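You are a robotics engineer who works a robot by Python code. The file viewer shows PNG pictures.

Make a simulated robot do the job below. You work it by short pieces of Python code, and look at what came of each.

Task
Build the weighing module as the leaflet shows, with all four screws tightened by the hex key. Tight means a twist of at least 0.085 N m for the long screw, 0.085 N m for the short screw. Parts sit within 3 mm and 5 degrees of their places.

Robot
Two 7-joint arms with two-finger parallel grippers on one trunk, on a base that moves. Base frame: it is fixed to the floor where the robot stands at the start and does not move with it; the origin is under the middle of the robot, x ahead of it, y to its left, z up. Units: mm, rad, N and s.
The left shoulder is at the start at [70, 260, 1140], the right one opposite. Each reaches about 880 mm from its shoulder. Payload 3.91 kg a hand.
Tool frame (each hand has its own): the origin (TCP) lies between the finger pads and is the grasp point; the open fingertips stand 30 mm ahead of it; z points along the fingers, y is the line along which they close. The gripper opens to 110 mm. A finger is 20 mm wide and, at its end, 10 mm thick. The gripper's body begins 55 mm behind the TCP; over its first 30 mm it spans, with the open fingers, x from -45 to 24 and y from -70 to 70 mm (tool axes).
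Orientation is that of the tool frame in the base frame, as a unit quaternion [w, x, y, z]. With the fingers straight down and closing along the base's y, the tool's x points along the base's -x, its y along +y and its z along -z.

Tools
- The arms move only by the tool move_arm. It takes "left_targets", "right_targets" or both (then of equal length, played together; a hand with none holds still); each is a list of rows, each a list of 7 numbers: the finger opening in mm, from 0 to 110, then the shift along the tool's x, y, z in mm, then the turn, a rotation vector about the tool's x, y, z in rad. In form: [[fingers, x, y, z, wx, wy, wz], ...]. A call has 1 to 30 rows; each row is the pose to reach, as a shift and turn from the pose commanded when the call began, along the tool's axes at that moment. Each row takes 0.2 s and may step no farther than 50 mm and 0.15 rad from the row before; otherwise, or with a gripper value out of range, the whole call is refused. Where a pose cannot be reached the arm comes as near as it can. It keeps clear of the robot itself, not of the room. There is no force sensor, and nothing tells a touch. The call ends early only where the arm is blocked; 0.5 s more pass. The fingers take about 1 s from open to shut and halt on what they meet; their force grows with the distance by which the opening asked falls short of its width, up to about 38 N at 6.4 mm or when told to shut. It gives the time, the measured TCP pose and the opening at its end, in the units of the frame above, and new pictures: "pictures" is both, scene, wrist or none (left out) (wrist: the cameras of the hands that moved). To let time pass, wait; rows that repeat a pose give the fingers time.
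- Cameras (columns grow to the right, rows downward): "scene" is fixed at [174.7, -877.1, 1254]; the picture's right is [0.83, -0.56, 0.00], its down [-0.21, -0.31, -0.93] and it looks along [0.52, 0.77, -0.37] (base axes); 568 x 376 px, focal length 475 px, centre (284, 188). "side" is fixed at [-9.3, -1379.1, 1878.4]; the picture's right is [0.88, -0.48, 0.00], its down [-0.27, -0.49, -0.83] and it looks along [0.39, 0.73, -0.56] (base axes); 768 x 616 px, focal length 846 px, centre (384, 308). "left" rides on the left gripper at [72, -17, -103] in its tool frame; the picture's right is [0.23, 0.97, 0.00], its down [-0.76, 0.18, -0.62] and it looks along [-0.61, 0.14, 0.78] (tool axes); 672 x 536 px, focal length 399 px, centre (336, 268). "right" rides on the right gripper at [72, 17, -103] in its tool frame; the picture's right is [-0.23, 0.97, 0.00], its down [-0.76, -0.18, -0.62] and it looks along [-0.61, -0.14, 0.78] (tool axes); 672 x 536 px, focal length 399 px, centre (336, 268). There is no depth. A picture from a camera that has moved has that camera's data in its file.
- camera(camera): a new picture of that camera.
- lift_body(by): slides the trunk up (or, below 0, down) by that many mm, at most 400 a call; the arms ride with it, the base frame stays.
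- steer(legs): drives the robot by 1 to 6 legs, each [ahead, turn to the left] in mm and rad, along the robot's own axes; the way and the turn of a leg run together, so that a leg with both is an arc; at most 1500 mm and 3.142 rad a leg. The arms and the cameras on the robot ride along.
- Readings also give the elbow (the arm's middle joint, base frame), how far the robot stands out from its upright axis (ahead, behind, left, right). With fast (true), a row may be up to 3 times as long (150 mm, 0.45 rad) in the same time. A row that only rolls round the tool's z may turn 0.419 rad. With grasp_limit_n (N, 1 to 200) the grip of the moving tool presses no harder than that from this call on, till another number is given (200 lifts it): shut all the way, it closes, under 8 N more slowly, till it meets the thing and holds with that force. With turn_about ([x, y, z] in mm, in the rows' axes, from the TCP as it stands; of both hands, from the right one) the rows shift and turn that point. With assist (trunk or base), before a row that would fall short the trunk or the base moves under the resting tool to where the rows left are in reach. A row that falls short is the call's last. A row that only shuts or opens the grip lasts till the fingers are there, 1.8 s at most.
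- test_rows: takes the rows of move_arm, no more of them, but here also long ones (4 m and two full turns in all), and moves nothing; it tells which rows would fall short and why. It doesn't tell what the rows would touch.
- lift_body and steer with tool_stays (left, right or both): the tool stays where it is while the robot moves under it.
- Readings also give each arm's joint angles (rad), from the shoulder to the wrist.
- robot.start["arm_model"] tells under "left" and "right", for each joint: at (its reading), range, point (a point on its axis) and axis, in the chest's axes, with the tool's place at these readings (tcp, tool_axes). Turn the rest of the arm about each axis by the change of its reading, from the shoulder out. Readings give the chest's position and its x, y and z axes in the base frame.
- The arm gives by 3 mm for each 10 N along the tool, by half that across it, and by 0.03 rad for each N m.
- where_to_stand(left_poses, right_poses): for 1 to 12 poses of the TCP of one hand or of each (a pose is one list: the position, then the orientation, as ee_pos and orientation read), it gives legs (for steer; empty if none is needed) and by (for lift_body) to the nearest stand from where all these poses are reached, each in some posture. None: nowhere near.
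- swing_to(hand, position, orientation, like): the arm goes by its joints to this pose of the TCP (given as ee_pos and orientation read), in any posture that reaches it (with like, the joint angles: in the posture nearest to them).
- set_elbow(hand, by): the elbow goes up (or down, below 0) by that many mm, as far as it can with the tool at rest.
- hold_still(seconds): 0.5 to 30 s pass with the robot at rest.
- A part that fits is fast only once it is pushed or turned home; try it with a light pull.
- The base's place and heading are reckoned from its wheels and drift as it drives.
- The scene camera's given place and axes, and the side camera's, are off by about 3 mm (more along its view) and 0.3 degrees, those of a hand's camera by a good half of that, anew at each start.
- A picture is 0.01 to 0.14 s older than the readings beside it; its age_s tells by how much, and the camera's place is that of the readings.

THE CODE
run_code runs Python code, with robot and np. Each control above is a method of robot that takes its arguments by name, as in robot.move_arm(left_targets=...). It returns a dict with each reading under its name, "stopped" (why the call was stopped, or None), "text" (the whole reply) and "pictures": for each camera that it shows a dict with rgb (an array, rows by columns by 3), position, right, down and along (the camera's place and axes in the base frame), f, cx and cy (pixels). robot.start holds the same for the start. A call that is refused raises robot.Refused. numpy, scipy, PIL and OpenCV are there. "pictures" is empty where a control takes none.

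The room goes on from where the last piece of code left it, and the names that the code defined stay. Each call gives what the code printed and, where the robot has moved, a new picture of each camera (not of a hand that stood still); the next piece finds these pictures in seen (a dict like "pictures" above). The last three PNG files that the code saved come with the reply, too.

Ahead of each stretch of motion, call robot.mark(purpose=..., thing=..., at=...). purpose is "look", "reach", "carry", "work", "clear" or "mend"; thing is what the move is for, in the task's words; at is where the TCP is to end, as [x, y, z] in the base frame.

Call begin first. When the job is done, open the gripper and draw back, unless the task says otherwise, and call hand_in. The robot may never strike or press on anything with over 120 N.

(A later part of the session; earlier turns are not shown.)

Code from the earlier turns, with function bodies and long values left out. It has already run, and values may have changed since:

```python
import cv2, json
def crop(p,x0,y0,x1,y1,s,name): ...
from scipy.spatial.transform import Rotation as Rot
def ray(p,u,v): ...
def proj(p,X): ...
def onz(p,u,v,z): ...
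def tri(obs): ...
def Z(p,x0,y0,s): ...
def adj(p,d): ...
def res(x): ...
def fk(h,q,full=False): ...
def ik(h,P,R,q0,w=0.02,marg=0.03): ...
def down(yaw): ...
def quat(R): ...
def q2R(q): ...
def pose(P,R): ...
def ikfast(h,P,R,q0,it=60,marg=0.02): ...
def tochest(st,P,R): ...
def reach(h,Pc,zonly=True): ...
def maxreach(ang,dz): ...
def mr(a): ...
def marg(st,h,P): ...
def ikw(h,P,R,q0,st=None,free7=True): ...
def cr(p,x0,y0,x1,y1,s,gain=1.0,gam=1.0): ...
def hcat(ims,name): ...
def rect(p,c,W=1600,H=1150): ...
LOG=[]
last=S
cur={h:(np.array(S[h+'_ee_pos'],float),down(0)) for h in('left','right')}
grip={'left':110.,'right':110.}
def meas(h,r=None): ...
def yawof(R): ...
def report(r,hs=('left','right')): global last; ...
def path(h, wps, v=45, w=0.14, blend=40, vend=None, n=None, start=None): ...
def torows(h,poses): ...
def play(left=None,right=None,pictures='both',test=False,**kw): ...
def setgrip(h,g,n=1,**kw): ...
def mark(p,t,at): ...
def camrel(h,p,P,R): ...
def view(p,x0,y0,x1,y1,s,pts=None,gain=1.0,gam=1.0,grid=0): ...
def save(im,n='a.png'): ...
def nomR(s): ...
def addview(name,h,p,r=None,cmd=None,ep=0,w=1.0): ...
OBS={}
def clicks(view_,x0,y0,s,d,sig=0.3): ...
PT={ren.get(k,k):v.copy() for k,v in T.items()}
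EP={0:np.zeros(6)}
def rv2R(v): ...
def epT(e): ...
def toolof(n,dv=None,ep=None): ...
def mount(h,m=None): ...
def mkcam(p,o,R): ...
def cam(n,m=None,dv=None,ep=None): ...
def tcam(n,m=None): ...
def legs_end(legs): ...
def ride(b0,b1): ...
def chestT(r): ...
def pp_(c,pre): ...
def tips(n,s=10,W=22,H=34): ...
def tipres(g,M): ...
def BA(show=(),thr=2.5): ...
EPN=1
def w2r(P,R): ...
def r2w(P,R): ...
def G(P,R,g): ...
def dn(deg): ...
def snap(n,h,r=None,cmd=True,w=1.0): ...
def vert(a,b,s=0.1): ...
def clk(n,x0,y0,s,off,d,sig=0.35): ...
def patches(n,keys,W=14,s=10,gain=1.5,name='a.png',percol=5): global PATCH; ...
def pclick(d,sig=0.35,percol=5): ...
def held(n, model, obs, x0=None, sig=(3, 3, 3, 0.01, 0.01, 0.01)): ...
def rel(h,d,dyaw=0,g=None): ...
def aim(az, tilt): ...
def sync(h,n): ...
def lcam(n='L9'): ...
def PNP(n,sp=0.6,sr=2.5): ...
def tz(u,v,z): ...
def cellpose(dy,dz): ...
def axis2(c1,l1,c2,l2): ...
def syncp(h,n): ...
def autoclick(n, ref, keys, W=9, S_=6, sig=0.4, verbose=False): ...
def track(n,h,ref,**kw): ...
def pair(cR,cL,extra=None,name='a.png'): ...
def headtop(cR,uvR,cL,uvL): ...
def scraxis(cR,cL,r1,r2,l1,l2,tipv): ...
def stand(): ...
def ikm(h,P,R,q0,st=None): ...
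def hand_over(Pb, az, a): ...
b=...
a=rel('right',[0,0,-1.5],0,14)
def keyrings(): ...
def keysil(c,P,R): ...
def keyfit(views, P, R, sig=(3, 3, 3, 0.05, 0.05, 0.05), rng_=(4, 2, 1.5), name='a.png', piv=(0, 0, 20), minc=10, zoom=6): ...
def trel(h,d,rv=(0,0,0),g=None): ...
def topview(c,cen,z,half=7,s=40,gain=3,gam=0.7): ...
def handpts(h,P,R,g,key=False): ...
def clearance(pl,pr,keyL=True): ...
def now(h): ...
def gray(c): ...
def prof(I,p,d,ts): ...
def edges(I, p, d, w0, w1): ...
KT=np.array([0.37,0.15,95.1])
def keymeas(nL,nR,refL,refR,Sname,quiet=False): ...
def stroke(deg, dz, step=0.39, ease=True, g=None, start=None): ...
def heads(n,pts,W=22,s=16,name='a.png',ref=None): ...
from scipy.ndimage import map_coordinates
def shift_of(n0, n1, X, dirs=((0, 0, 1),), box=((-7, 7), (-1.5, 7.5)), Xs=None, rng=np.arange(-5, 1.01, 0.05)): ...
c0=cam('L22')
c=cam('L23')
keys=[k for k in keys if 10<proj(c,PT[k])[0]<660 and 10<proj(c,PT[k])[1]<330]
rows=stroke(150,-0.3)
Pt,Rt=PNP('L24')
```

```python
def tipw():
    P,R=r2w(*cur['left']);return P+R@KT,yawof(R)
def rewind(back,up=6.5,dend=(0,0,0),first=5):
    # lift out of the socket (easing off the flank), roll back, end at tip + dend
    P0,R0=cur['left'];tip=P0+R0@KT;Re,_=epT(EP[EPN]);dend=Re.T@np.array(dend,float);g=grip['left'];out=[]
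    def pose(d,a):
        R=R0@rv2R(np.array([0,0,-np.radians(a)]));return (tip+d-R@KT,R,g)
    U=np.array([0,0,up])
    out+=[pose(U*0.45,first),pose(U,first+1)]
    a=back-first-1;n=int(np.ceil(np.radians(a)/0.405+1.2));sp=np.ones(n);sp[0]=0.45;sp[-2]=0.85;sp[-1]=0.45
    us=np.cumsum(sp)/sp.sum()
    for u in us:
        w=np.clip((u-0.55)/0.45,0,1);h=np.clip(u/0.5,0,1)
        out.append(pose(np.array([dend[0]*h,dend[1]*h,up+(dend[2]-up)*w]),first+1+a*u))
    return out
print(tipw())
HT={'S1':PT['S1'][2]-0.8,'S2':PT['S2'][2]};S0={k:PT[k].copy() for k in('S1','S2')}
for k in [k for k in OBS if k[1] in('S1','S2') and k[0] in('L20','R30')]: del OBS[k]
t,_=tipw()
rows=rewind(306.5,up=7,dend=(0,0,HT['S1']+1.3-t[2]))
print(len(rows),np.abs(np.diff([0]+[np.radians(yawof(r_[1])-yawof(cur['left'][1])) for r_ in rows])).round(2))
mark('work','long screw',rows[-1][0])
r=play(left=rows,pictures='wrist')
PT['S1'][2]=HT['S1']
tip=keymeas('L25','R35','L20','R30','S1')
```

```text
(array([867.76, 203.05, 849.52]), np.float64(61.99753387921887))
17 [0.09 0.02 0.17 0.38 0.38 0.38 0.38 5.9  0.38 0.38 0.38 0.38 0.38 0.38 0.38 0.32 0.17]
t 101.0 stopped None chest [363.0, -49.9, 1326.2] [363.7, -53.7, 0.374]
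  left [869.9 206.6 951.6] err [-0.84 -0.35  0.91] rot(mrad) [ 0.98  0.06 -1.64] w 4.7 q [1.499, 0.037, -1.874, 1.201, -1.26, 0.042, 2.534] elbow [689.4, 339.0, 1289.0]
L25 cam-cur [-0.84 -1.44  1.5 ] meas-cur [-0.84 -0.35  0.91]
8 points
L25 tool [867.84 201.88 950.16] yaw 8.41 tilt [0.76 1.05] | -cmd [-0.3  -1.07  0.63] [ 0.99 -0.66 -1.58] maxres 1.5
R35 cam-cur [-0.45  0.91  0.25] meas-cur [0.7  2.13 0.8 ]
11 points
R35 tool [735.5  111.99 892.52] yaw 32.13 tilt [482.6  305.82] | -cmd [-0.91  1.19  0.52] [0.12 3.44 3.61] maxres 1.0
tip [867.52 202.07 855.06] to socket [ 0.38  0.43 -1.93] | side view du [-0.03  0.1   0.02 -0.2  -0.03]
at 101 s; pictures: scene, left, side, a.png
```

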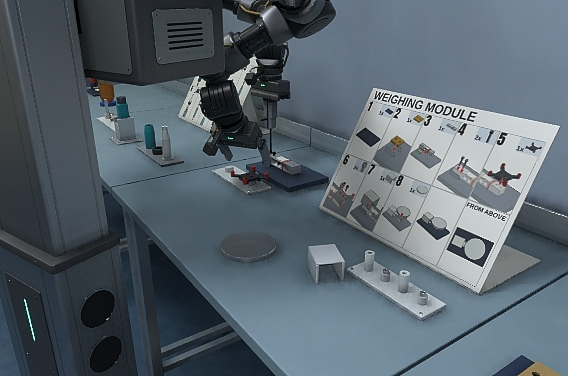

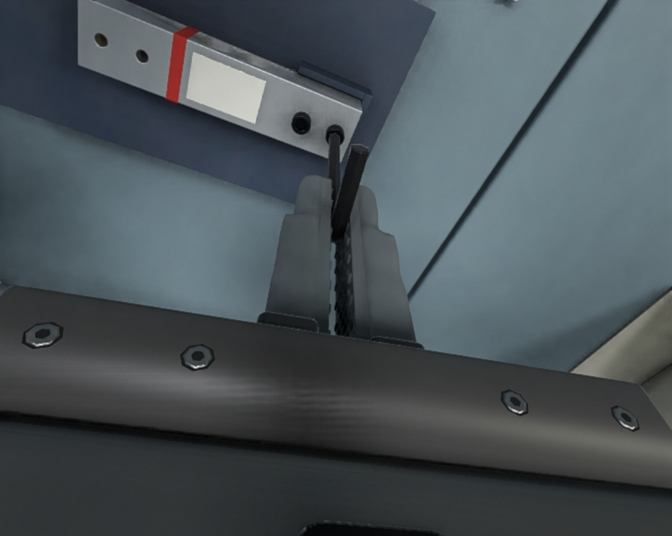

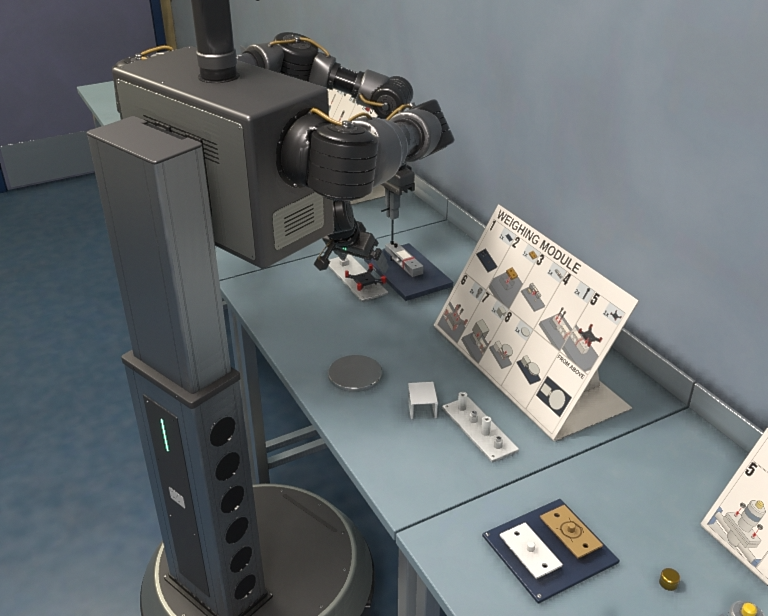

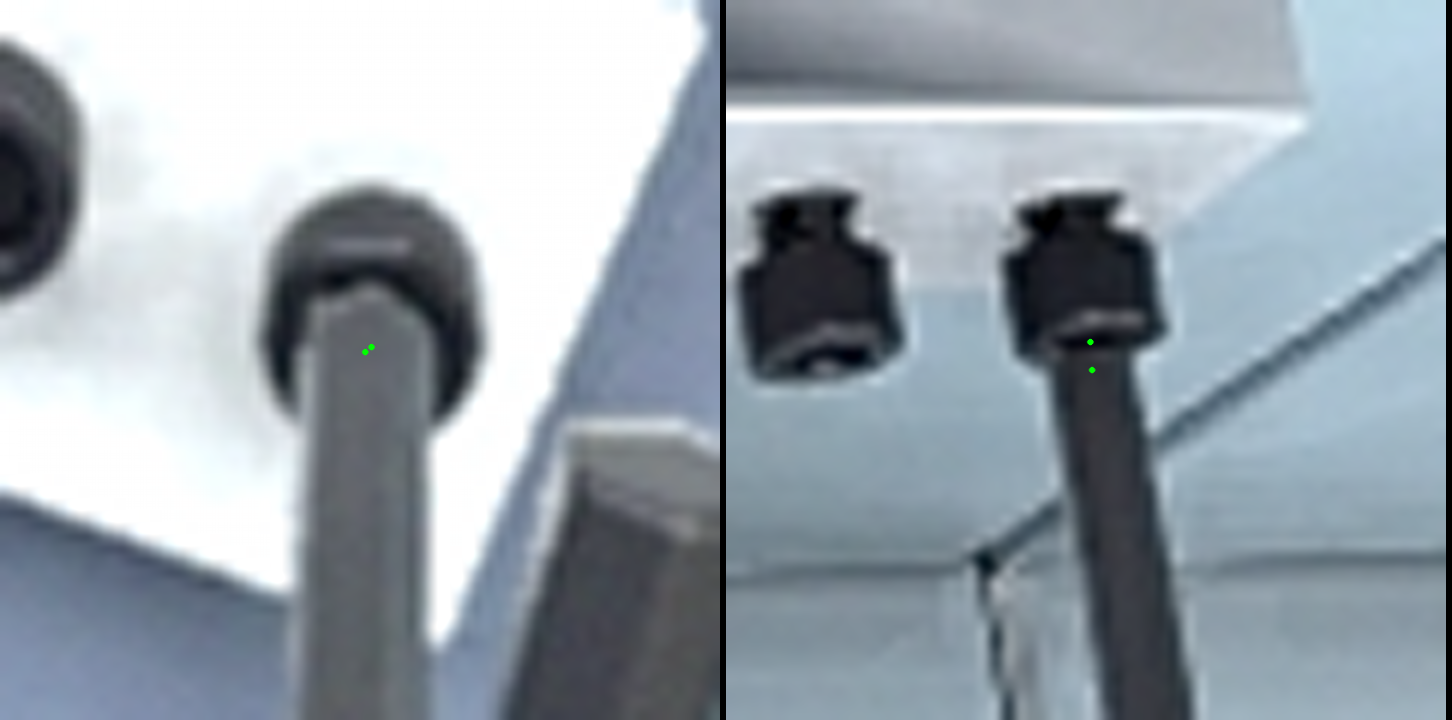

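```python
def insert(dxy,dz):
    return [rel('left',[dxy[0],dxy[1],f*dz]) for f in(0.1,0.4,0.75,1.0)]
def depth(nL,S,ref='L20'):
    Pt,Rt=track(nL,'left',ref);t=Pt+Rt@KT;print('tip',t,'depth',round(HT[S]-t[2],2),'cmd depth',round(HT[S]-tipw()[0][2],2),'off',(t-PT[S])[:2]);return HT[S]-t[2]
d=PT['S1']-tip
rows=insert(d[:2],HT['S1']-3.0-tipw()[0][2])
mark('work','long screw',rows[-1][0])
r=play(left=rows,pictures='wrist')
depth('L26','S1');track('R36','right','R30')
heads('R36',[PT['S1']-[0,0,4],PT['S2']-[0,0,4]],ref='R35')
```

```text
t 102.1 stopped None chest [363.1, -49.8, 1326.2] [363.7, -53.7, 0.374]
  left [870.2 206.5 948.5] err [-0.92 -0.89  2.11] rot(mrad) [ 0.67  4.04 -1.64] w 4.7 q [1.492, 0.033, -1.876, 1.189, -1.257, 0.042, 2.525] elbow [691.1, 339.4, 1286.8]
L26 cam-cur [-0.13 -0.08  1.28] meas-cur [-0.92 -0.89  2.11]
8 points
L26 tool [868.22 202.44 946.39] yaw 8.44 tilt [-3.11 -0.44] | -cmd [-0.3  -0.95  1.16] [-0.5   3.21 -1.04] maxres 1.8
tip [867.54 202.49 851.3 ] depth 1.84 cmd depth 3.0 off [-0.37 -0.01]
R36 cam-cur [-0.25  0.9   0.35] meas-cur [0.9  2.23 0.8 ]
12 points
R36 tool [735.63 112.02 892.66] yaw 32.17 tilt [483.56 305.39] | -cmd [-0.78  1.22  0.65] [-0.43  2.26  3.63] maxres 1.1
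at 102 s; pictures: scene, left, side, a.png
```

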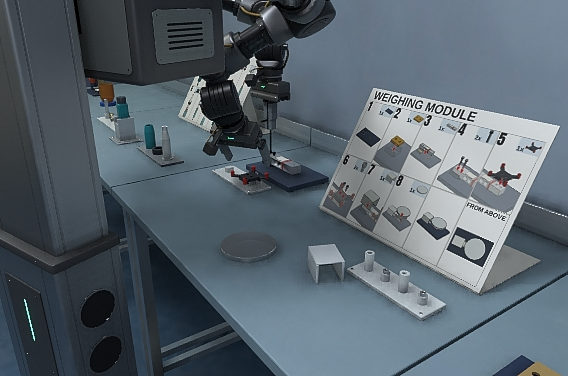

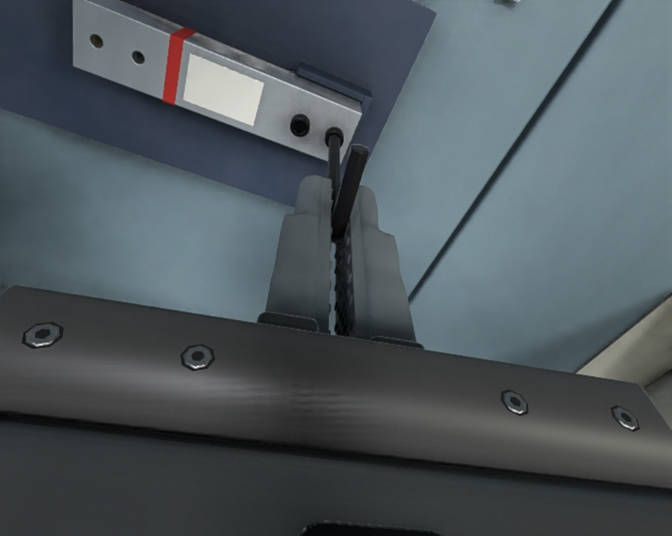

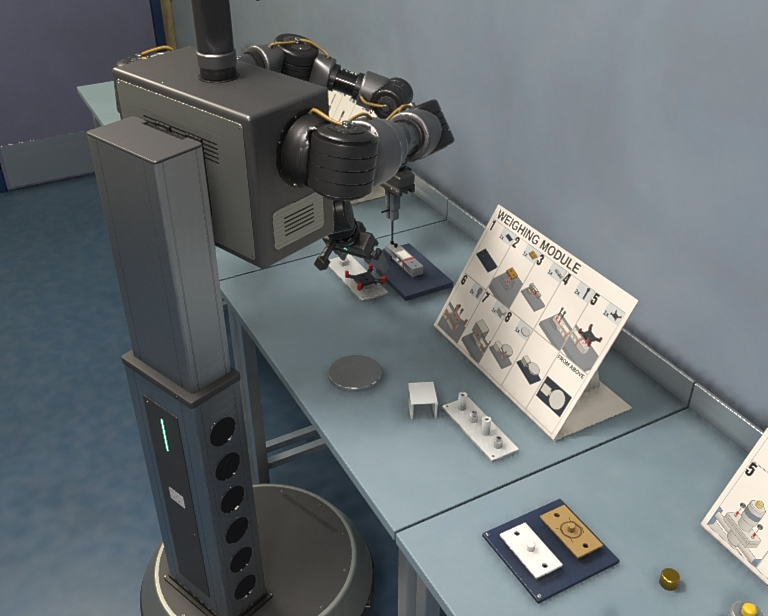

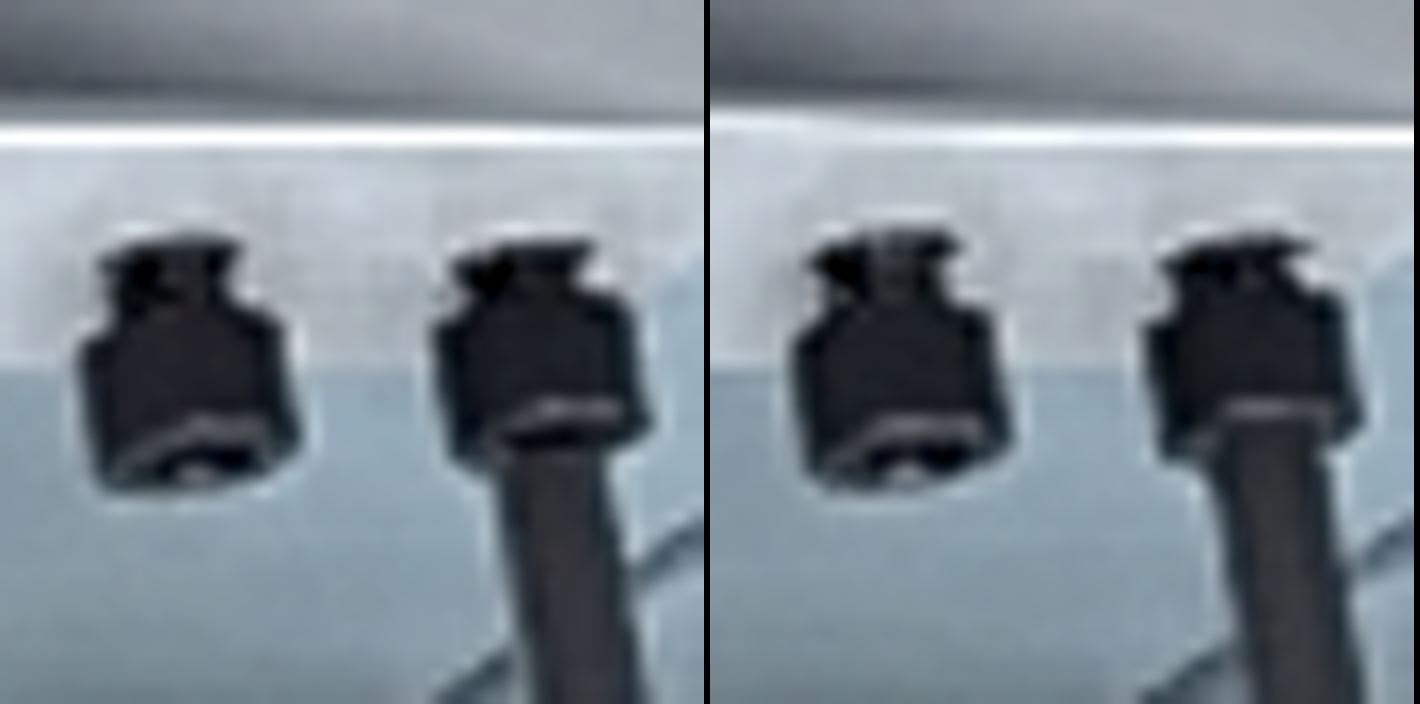

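```python
NL,NR=[26],[36]
def nl(): NL[0]+=1;return 'L%d'%NL[0]
def nr(): NR[0]+=1;return 'R%d'%NR[0]
TURN={'S1':300.,'S2':0.}
def cycle(S,thing='long screw',deg=306.5,back=306.5,dz=-1.2,refL='L20',refR='R30',ref0='R32',dxy=(0,0)):
    rows=stroke(deg,dz);mark('work',thing,rows[-1][0]);r=play(left=rows,pictures='none')
    if r['stopped'] or r['left_gripper_width']>5.2: return None
    TURN[S]+=deg-6.5;HT[S]-=(deg-6.5)/360
    t,_=tipw();rows=rewind(back,up=HT[S]+3.0-t[2],dend=(dxy[0],dxy[1],HT[S]+1.0-t[2]));mark('work',thing,rows[-1][0]);r=play(left=rows,pictures='wrist')
    PT[S][2]=HT[S];a,b=nl(),nr();tip=keymeas(a,b,refL,refR,S)
    print('head sank',shift_of(ref0,b,S0[S].copy()),'expected',-TURN[S]/360,a,b)
    return tip
tip=cycle('S1')
```

```text
t 105.5 stopped None chest [362.4, -49.7, 1320.7] [363.7, -53.7, 0.374]
  left [870.4 206.7 947.6] err [-0.63 -1.04  2.41] rot(mrad) [-5.47 -0.46 -2.88] w 4.7 q [1.688, -0.051, -2.3, 1.309, -0.873, 0.291, -2.576] elbow [701.2, 315.6, 1344.0]
t 109.4 stopped None chest [363.7, -49.5, 1325.9] [363.7, -53.7, 0.374]
  left [871.7 205.8 951. ] err [ 0.58 -1.59  1.44] rot(mrad) [0.98 0.05 2.35] w 4.7 q [1.492, 0.037, -1.864, 1.194, -1.267, 0.033, 2.531] elbow [692.3, 339.3, 1287.5]
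L27 cam-cur [ 0.15 -1.36  0.93] meas-cur [ 0.58 -1.59  1.44]
8 points
L27 tool [868.57 201.99 948.76] yaw 8.71 tilt [-1.45  1.69] | -cmd [ 0.05 -1.4   0.37] [1.63 1.55 3.75] maxres 1.6
R37 cam-cur [-0.35  0.81  0.27] meas-cur [0.8  2.13 0.7 ]
11 points
R37 tool [735.69 112.   892.48] yaw 32.17 tilt [483.18 305.55] | -cmd [-0.72  1.2   0.48] [-0.35  2.64  3.84] maxres 1.2
tip [868.04 202.24 853.66] to socket [-0.14  0.27 -1.37] | side view du [-1.1   0.1   0.1  -0.03  0.  ]
head sank [-0.98 -1.6  -0.  ] expected -1.6666666666666667 L27 R37
at 109 s; pictures: scene, side, a.png
```

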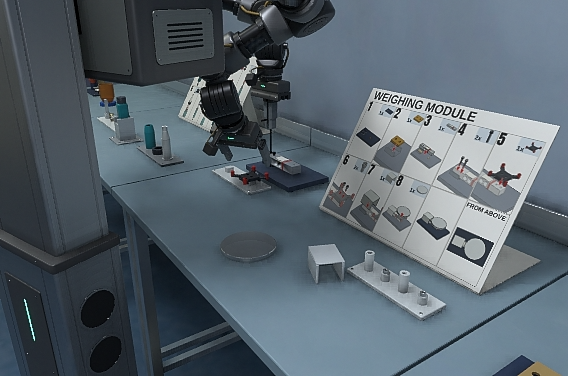

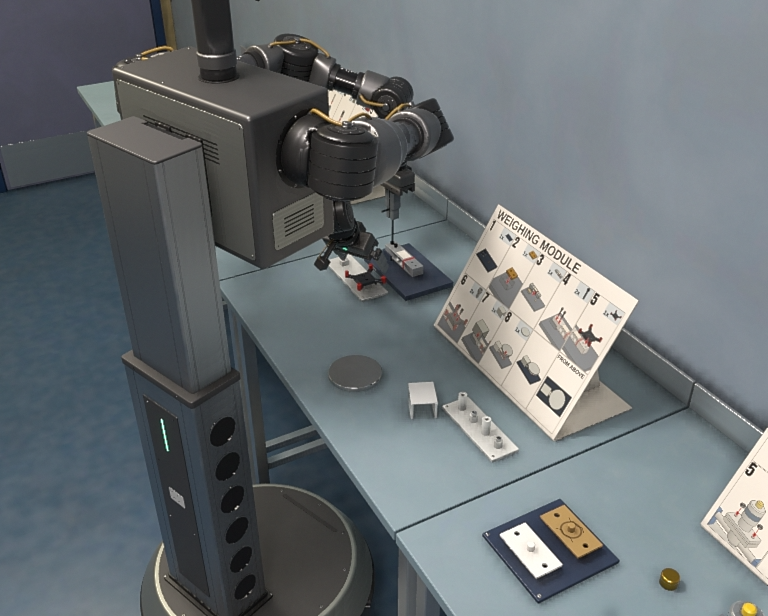

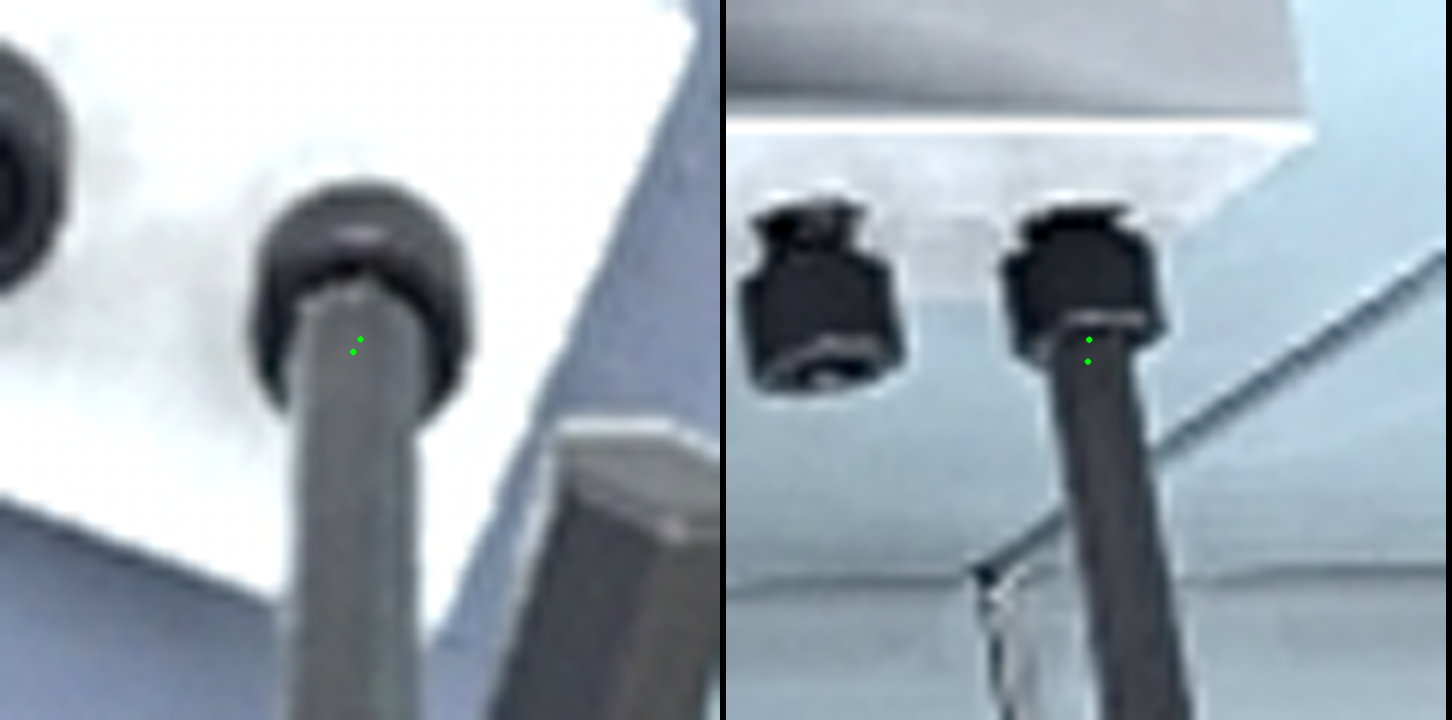

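```python
def seat(S,tip,thing='long screw',refL='L20',dep=3.2):
    d=PT[S]-tip
    rows=insert(d[:2]*0.8,HT[S]-dep-tipw()[0][2])
    mark('work',thing,rows[-1][0]);r=play(left=rows,pictures='wrist')
    return depth(nl(),S,refL)
if seat('S1',tip)>1.3: tip=cycle('S1',dz=-1.0)
```

```text
t 110.4 stopped None chest [363.6, -49.3, 1325.9] [363.7, -53.7, 0.374]
  left [871.4 206.  945.8] err [ 0.4  -1.61  0.44] rot(mrad) [-3.16  1.74 -1.64] w 4.7 q [1.485, 0.035, -1.866, 1.187, -1.262, 0.033, 2.522] elbow [693.9, 338.8, 1282.8]
L28 cam-cur [ 0.8  -0.74  1.26] meas-cur [ 0.4  -1.61  0.44]
8 points
L28 tool [868.53 202.57 944.98] yaw 8.49 tilt [-3.01 -2.12] | -cmd [ 0.12 -1.04  0.78] [-2.18  3.11 -0.08] maxres 1.4
tip [867.86 202.46 849.88] depth 2.41 cmd depth 3.2 off [-0.05 -0.05]
t 114.1 stopped None chest [363.8, -50.3, 1322.8] [363.7, -53.7, 0.374]
  left [869.8 207.2 945.1] err [-1.12 -0.76  0.74] rot(mrad) [-4.43 -2.17 -2.88] w 4.7 q [1.679, -0.049, -2.295, 1.304, -0.878, 0.284, -2.583] elbow [699.3, 318.4, 1340.8]
t 118.0 stopped None chest [364.2, -49.1, 1321.6] [363.7, -53.7, 0.374]
  left [870.  207.7 949.2] err [-1.    0.1   0.47] rot(mrad) [-1.01 -0.1   0.35] w 4.7 q [1.487, 0.04, -1.843, 1.192, -1.285, 0.023, 2.52] elbow [689.0, 342.7, 1283.4]
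L29 cam-cur [0.63 0.37 0.51] meas-cur [-1.    0.1   0.47]
8 points
L29 tool [868.41 203.31 947.41] yaw 8.58 tilt [-0.41 -0.93] | -cmd [ 0.   -0.29 -0.16] [-0.99  0.51  1.38] maxres 1.3
R38 cam-cur [-0.25  1.02  0.46] meas-cur [0.9  2.23 0.9 ]
12 points
R38 tool [735.87 112.17 892.66] yaw 32.18 tilt [483.11 305.69] | -cmd [-0.55  1.37  0.66] [-0.27  2.67  3.98] maxres 1.3
tip [867.99 203.32 852.31] to socket [-0.08 -0.81 -0.84] | side view du [-0.2   0.05  0.    0.   -0.05]
head sank [-0.97 -2.5   0.1 ] expected -2.5 L29 R38
at 118 s; pictures: scene, side, a.png
```

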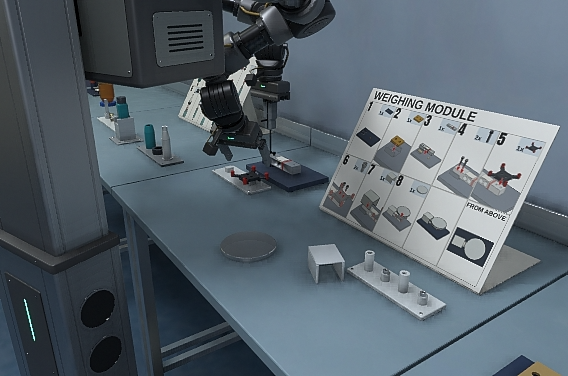

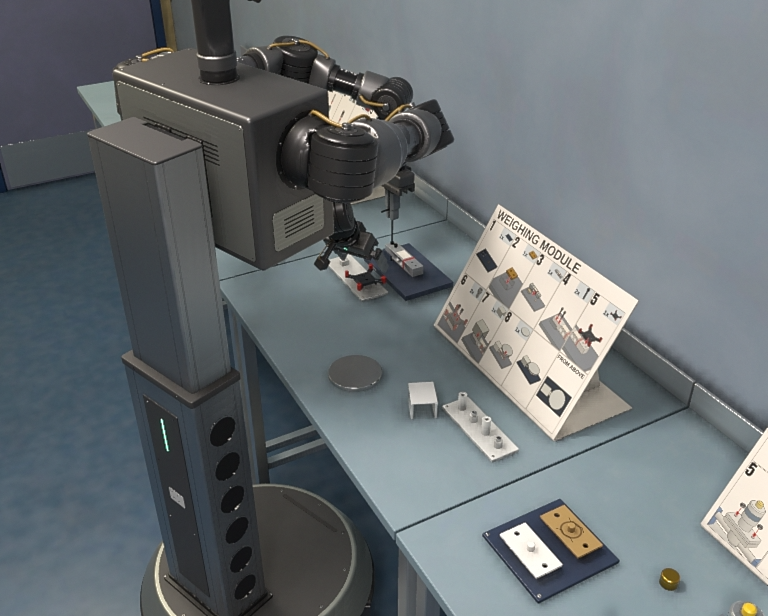

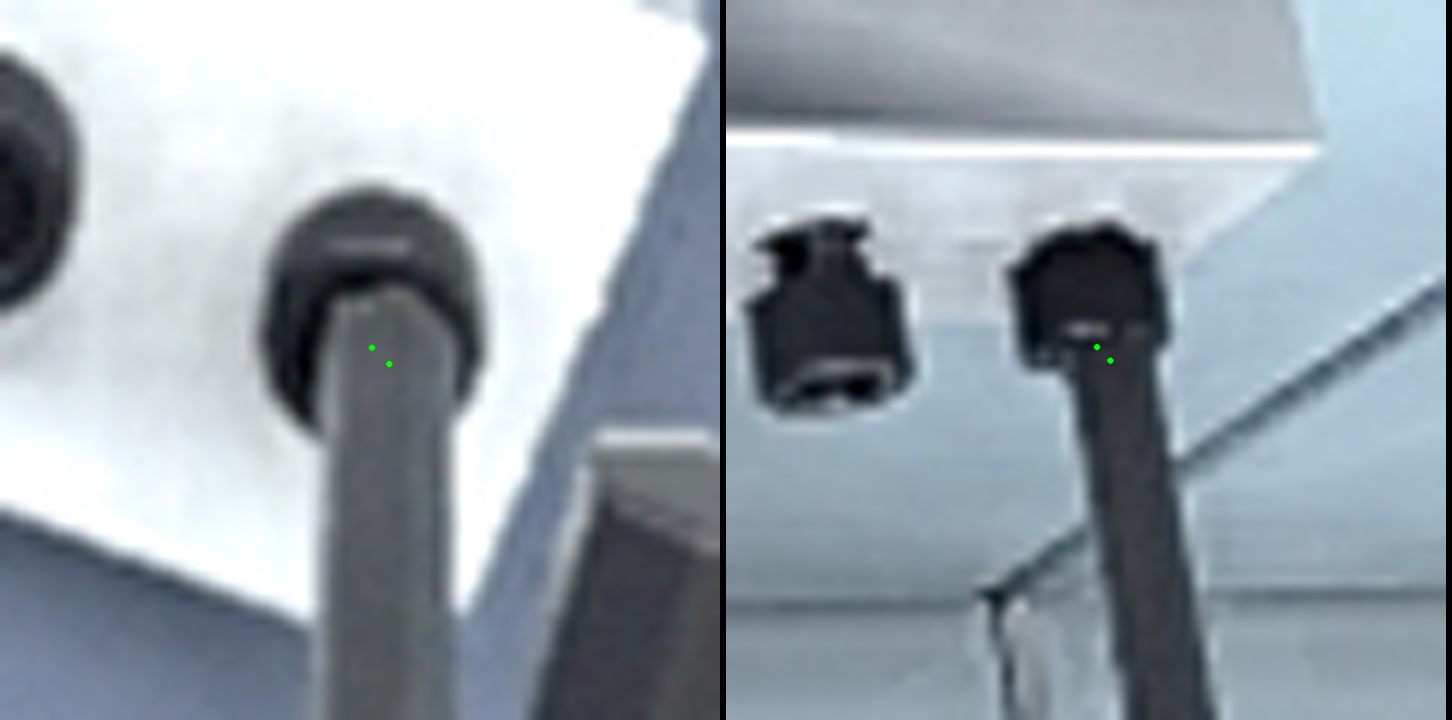

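```python
def circ(c,r,n=48): a=np.linspace(0,2*np.pi,n);return np.array(c)+r*np.c_[np.cos(a),np.sin(a),0*a]
def overlay(c,x0,y0,x1,y1,s,curves,gain=1.4,gam=0.8,col=(0,255,0)):
    im=view(c,x0,y0,x1,y1,s,None,gain,gam)
    for cv in curves:
        p=((proj(c,np.array(cv))-[x0,y0])*s-0.5);cv2.polylines(im,[np.round(p*16).astype(np.int32)],False,col,1,cv2.LINE_AA,4)
    return im
ims=[]
for n,z1 in(('R30',853.93),('R38',851.43)):
    c=cam(n);cs=[]
    for k,z in(('S1',z1),('S2',853.97)):
        x,y,_=PT[k];cs+=[circ([x,y,z],5),circ([x,y,z-6],5),circ([x,y,844.2],3.3)]
    p=proj(c,(PT['S1']+PT['S2'])/2-[0,0,4]);x0,y0=(p-[22,14]).astype(int)
    ims.append(overlay(c,x0,y0,x0+44,y0+28,20,cs))
hcat(ims,'a.png')
```

```text
at 118 s; pictures: a.png
```

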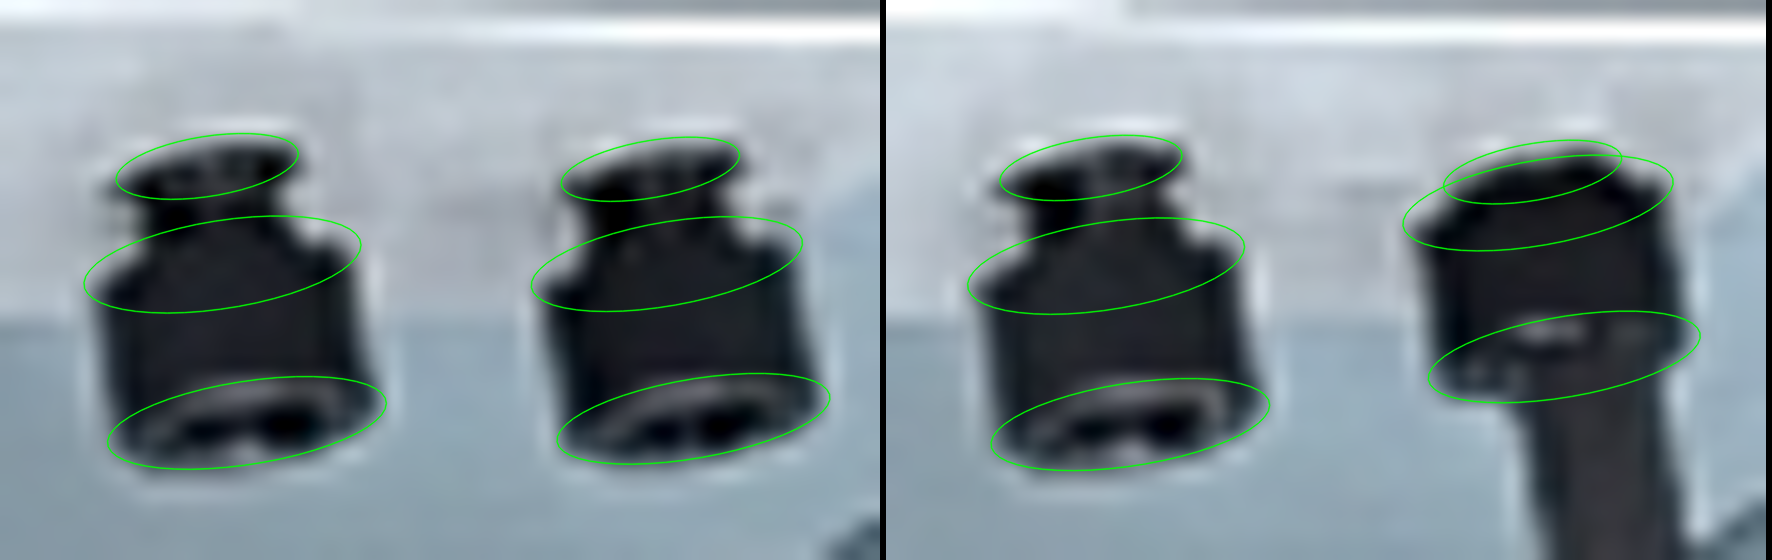

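```python
def insert(dxy,dz):
    fs=(0.0,0.3,0.7,1.0) if np.hypot(*dxy)>0.4 else (0.25,0.7,1.0)
    return [rel('left',[dxy[0],dxy[1],f*dz]) for f in fs]
if seat('S1',tip)>1.3: tip=cycle('S1',dz=-1.0)
```

```text
t 119.0 stopped None chest [364.1, -49.1, 1321.6] [363.7, -53.7, 0.374]
  left [872.  206.5 944.3] err [ 1.06 -0.46 -0.23] rot(mrad) [-1.17  1.9  -1.64] w 4.7 q [1.48, 0.038, -1.847, 1.185, -1.279, 0.021, 2.513] elbow [691.6, 341.3, 1278.4]
L30 cam-cur [ 1.16 -0.78  0.44] meas-cur [ 1.06 -0.46 -0.23]
8 points
L30 tool [868.79 202.73 944.11] yaw 8.36 tilt [-3.46 -1.83] | -cmd [ 0.44 -0.22  0.74] [-1.89  3.55 -2.33] maxres 1.9
tip [868.07 202.65 849.01] depth 2.46 cmd depth 3.2 off [0.17 0.15]
t 122.6 stopped None chest [363.6, -49.2, 1326.7] [363.7, -53.7, 0.374]
  left [871.6 206.8 945.5] err [ 0.74 -0.51  1.97] rot(mrad) [-2.05  1.61 -4.59] w 4.7 q [1.67, -0.052, -2.292, 1.293, -0.883, 0.279, -2.59] elbow [703.8, 314.1, 1342.0]
t 126.4 stopped None chest [362.9, -49.8, 1320.7] [363.7, -53.7, 0.374]
  left [870.5 206.7 949.4] err [-0.44 -0.25  1.51] rot(mrad) [0.83 2.05 0.35] w 4.7 q [1.51, 0.033, -1.894, 1.206, -1.248, 0.056, 2.548] elbow [690.8, 339.0, 1290.8]
L31 cam-cur [ 0.65 -2.71  0.72] meas-cur [-0.44 -0.25  1.51]
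8 points
L31 tool [868.51 202.   947.46] yaw 8.58 tilt [-0.87  3.43] | -cmd [ 0.16 -0.95  0.73] [3.37 0.96 1.5 ] maxres 1.9
R39 cam-cur [-0.35  0.9   0.43] meas-cur [0.8  2.23 1.  ]
12 points
R39 tool [735.68 112.04 892.73] yaw 32.14 tilt [483.23 305.4 ] | -cmd [-0.74  1.24  0.73] [-0.28  2.73  3.42] maxres 1.2
tip [868.04 202.42 852.36] to socket [-0.13  0.09 -1.73] | side view du [-0.07  0.25  0.12  0.1   0.1 ]
head sank [-0.98 -3.15 -0.  ] expected -3.3333333333333335 L31 R39
at 126 s; pictures: scene, side, a.png
```

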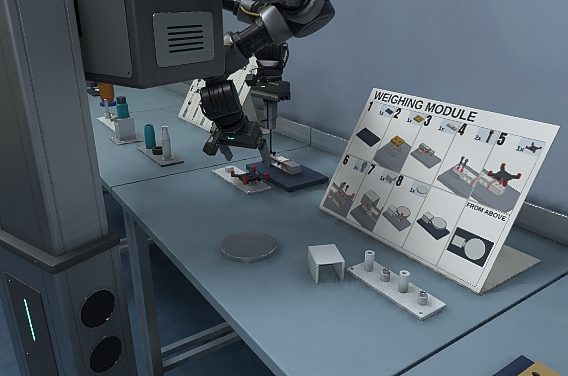

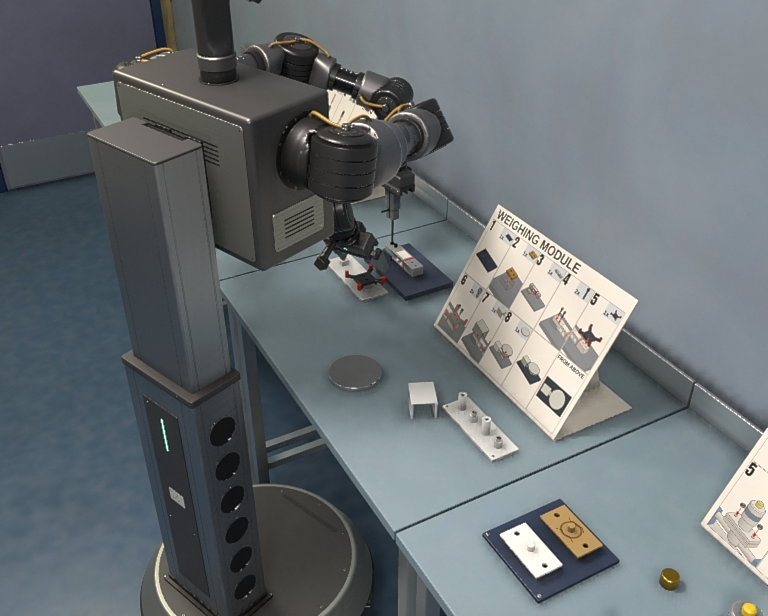

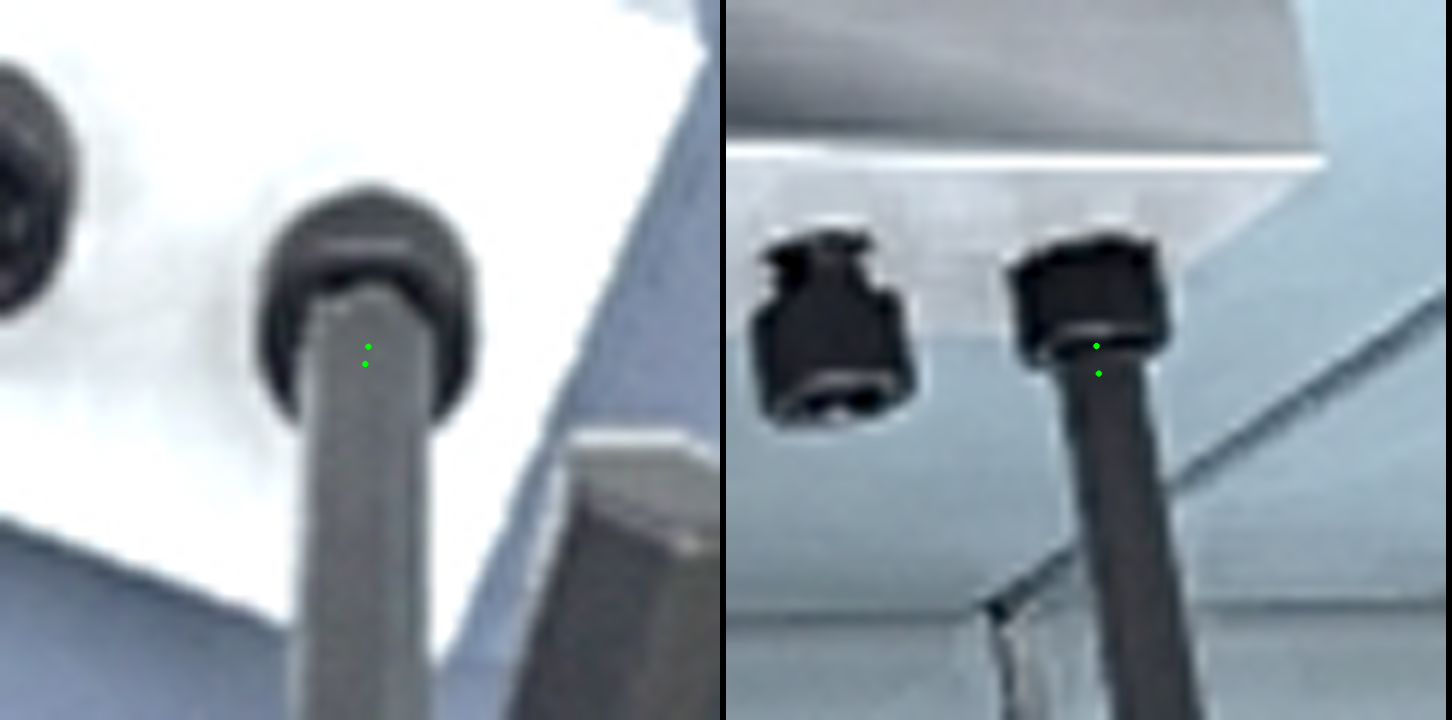

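```python
def armpos(c):
    # columns of the short arm's two edges near its free end, in the left picture
    I=gray(c);e=edges(I,np.array([356.5,160.5]),(1,0),4,13);return np.round([e[0][0],e[1][0]],2)
for n in('L22','L23','L24','L26','L31'): print(n,armpos(cam(n)))
CROPS=[]
def tstep(deg,dz=0,thing='long screw',**kw):
    rows=stroke(deg,dz);mark('work',thing,rows[-1][0])
    r=robot.move_arm(left_targets=torows('left',rows),pictures='wrist',**kw)
    global last
    cur['left']=(rows[-1][0].copy(),rows[-1][1].copy());last=r;LOG.append(r)
    c=r['pictures']['left'];P,R=meas('left',r);e=Rot.from_matrix(R@cur['left'][1].T).as_rotvec()*1000
    CROPS.append(view(c,305,115,395,255,3,None,gain=2.2,gam=0.8))
    print('t',r['time'],r['stopped'],'yaw',round(tipw()[1],1),'w',r['left_gripper_width'],'arm',armpos(c),'err',P-cur['left'][0],'rot',e,'j7',r['left_joint angles'][6])
    return r['left_gripper_width']
if seat('S1',tip)>1.3:
    tot=90;w=tstep(90,-0.3,grasp_limit_n=22);w0=w
    while w<max(5.3,0) and tot<300 and not last['stopped']:
        w=tstep(24,-0.05);tot+=24
    print('total',tot)
    hcat(CROPS[-6:],'a.png')
```

```text
L22 [-11.4  10. ]
L23 [-9.15 11.15]
L24 [-8.8  10.25]
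L26 [-8.35 10.85]
L31 [-8.35 10.5 ]
t 127.3 stopped None chest [362.8, -49.9, 1320.7] [363.7, -53.7, 0.374]
  left [870.4 206.2 944.7] err [-0.43 -0.83  1.01] rot(mrad) [-1.17  1.9  -1.64] w 4.7 q [1.503, 0.03, -1.897, 1.196, -1.243, 0.054, 2.538] elbow [691.9, 338.4, 1285.2]
L32 cam-cur [ 0.25 -2.45  1.84] meas-cur [-0.43 -0.83  1.01]
8 points
L32 tool [868.46 202.2  943.46] yaw 8.42 tilt [-1.21  2.3 ] | -cmd [ 0.22 -0.82  0.93] [ 2.24  1.31 -1.3 ] maxres 0.9
tip [867.96 202.51 848.36] depth 2.27 cmd depth 3.2 off [0.05 0.  ]
t 128.8 None yaw -81.5 w 4.9 arm [-9.   10.05] err [-0.36 -1.03  1.71] rot [-5.35  0.98 -5.73] j7 1.141
t 129.6 None yaw -105.5 w 4.9 arm [-8.45  9.35] err [-0.1  -1.    1.66] rot [-5.03  1.86 -3.52] j7 0.721
t 130.5 None yaw -129.5 w 4.9 arm [-11.25  10.1 ] err [-0.3  -1.03  1.61] rot [-5.48 -0.01 -1.81] j7 0.309
t 131.5 None yaw -153.5 w 4.9 arm [-9.  10.2] err [-0.55 -1.08  1.66] rot [-2.95 -0.57  0.12] j7 -0.11
t 132.3 None yaw -177.5 w 4.9 arm [-9.    9.85] err [-0.37 -1.05  1.61] rot [-3.01 -0.15 -5.09] j7 -0.536
t 133.2 None yaw 158.5 w 4.9 arm [-9.   10.45] err [-0.05 -1.19  1.56] rot [-1.88  6.17 -0.31] j7 -0.951
t 134.1 None yaw 134.5 w 4.9 arm [-9.05 10.3 ] err [ 0.01 -1.29  1.61] rot [ 0.52  3.6  -3.67] j7 -1.356
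t 134.9 None yaw 110.5 w 4.9 arm [-10.05   9.15] err [-0.25 -0.72  0.06] rot [-3.17  3.81  2.94] j7 -1.78
t 136.1 None yaw 86.5 w 4.9 arm [-7.25  4.65] err [-0.82 -0.98  0.11] rot [-2.31  4.18  6.94] j7 -2.197
t 137.5 None yaw 62.5 w 7.7 arm [-5.55  4.6 ] err [-0.65 -0.68  0.16] rot [-0.73  7.11  5.56] j7 -2.559
total 306
at 137 s; pictures: scene, left, side, a.png
```

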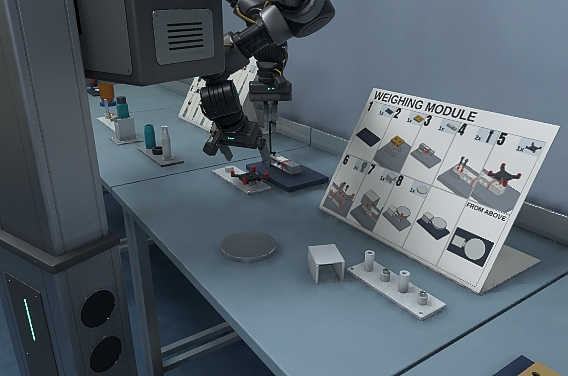

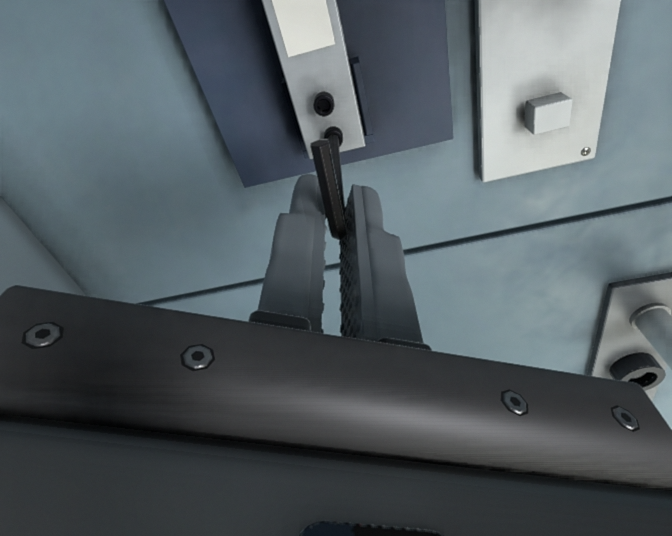

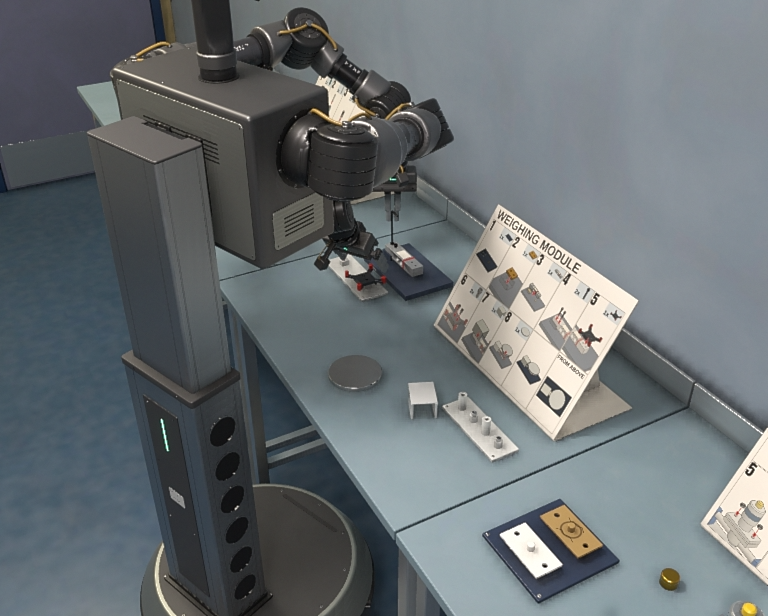

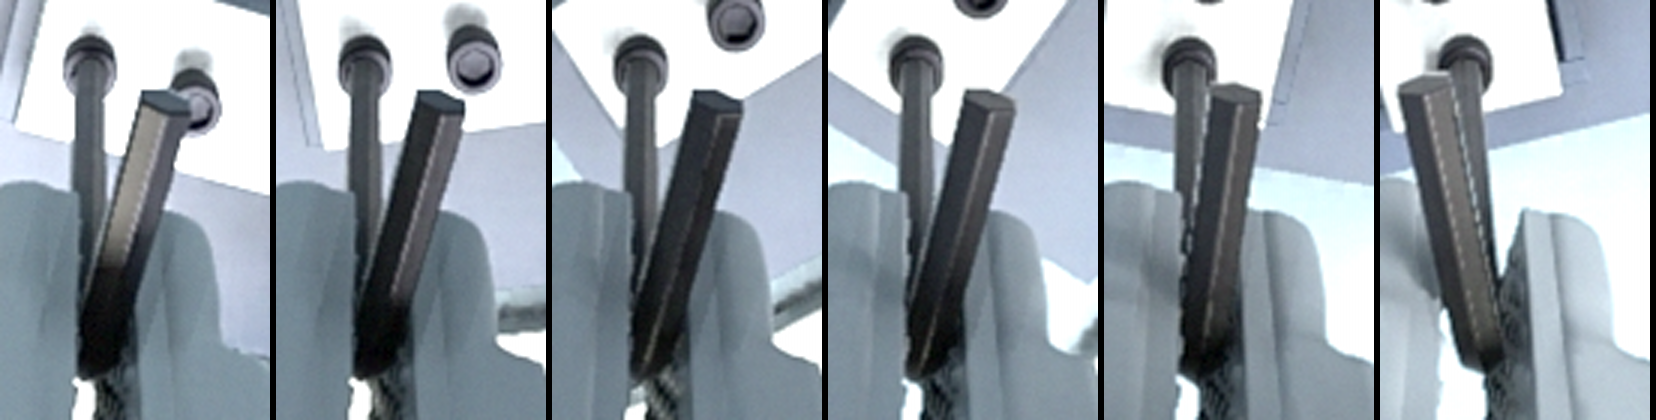

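```python
snap('L33','left');tc=tcam('L33');tc0=tcam('L31')
for c_,uv in((tc0,(357.5,149)),(tc,(320,144))):
    p=onz(c_,uv[0],uv[1],1.5);print(p,np.degrees(np.arctan2(p[1]-KT[1],p[0]-KT[0])))
HT['S1']=S0['S1'][2]-4.05;PT['S1'][2]=HT['S1']
t,y=tipw();print(t,y)
pre=stroke(-19,0,step=0.17,ease=False)
keep=cur['left'];cur['left']=pre[-1][:2]
rows=rewind(300-19-0.5,up=HT['S2']+3.5-t[2],dend=(PT['S2'][0]-PT['S1'][0],PT['S2'][1]-PT['S1'][1],HT['S2']+1.5-t[2]))
cur['left']=keep;rows=pre+rows
print(len(rows),np.round([r2w(p,R)[0]+r2w(p,R)[1]@KT for p,R,g in rows],1),yawof(r2w(*rows[-1][:2])[1]))
```

```text
L33 cam-cur [-0.73 -1.4   0.69] meas-cur [-0.65 -0.68  0.16]
[33.39 -1.02  1.5 ] -2.0219318032689104
[ 32.45 -11.01   1.5 ] -19.19043735941646
[867.86 203.12 846.68] 62.49753388073704
18 [[867.9 203.1 846.7]
 [867.9 203.1 846.7]
 [867.9 203.1 851.5]
 [867.9 203.1 857.5]
 [867.9 201.9 857.5]
 [867.9 199.  857.5]
 [867.9 196.2 857.5]
 [867.9 193.4 857.5]
 [867.9 190.6 857.5]
 [867.9 187.8 857.5]
 [867.9 185.2 857.5]
 [867.9 185.2 857.3]
 [867.9 185.2 857. ]
 [867.9 185.2 856.6]
 [867.9 185.2 856.3]
 [867.9 185.2 855.9]
 [867.9 185.2 855.6]
 [867.9 185.2 855.5]] 1.997533552605341
at 137 s; pictures: none, as the robot has not moved
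```

```python
mark('reach','long screw',rows[-1][0])
r=play(left=rows,pictures='wrist')
a,b=nl(),nr()
NL[0]=34;a='L34'
tip=keymeas(a,b,'L20','R30','S2')
print(a,b,'S1 sank',shift_of('R32',b,S0['S1'].copy()),armpos(cam(a)))
c=cam(b);cs=[]
for k in('S1','S2'):
    x,y,z=PT[k];cs+=[circ([x,y,z],5),circ([x,y,z-6],5)]
p=proj(c,(PT['S1']+PT['S2'])/2-[0,0,2]);x0,y0=(p-[22,14]).astype(int)
hcat([overlay(c,x0,y0,x0+44,y0+28,16,cs),view(cam(a),290,110,400,250,3.2,None,gain=2.2,gam=0.8),view(cam('L22'),290,110,400,250,3.2,None,gain=2.2,gam=0.8)],'b.png')
```

```text
Traceback (most recent call last):
  File "code114", line 2, in <module>
    r=play(left=rows,pictures='wrist')
  File "code13", line 48, in play
    r=robot.move_arm(**{h+'_targets':torows(h,p) for h,p in d.items()},pictures=pictures,**kw)
Refused: row 6 steps farther than a row can; nothing moved
at 137 s; pictures: scene, side
```

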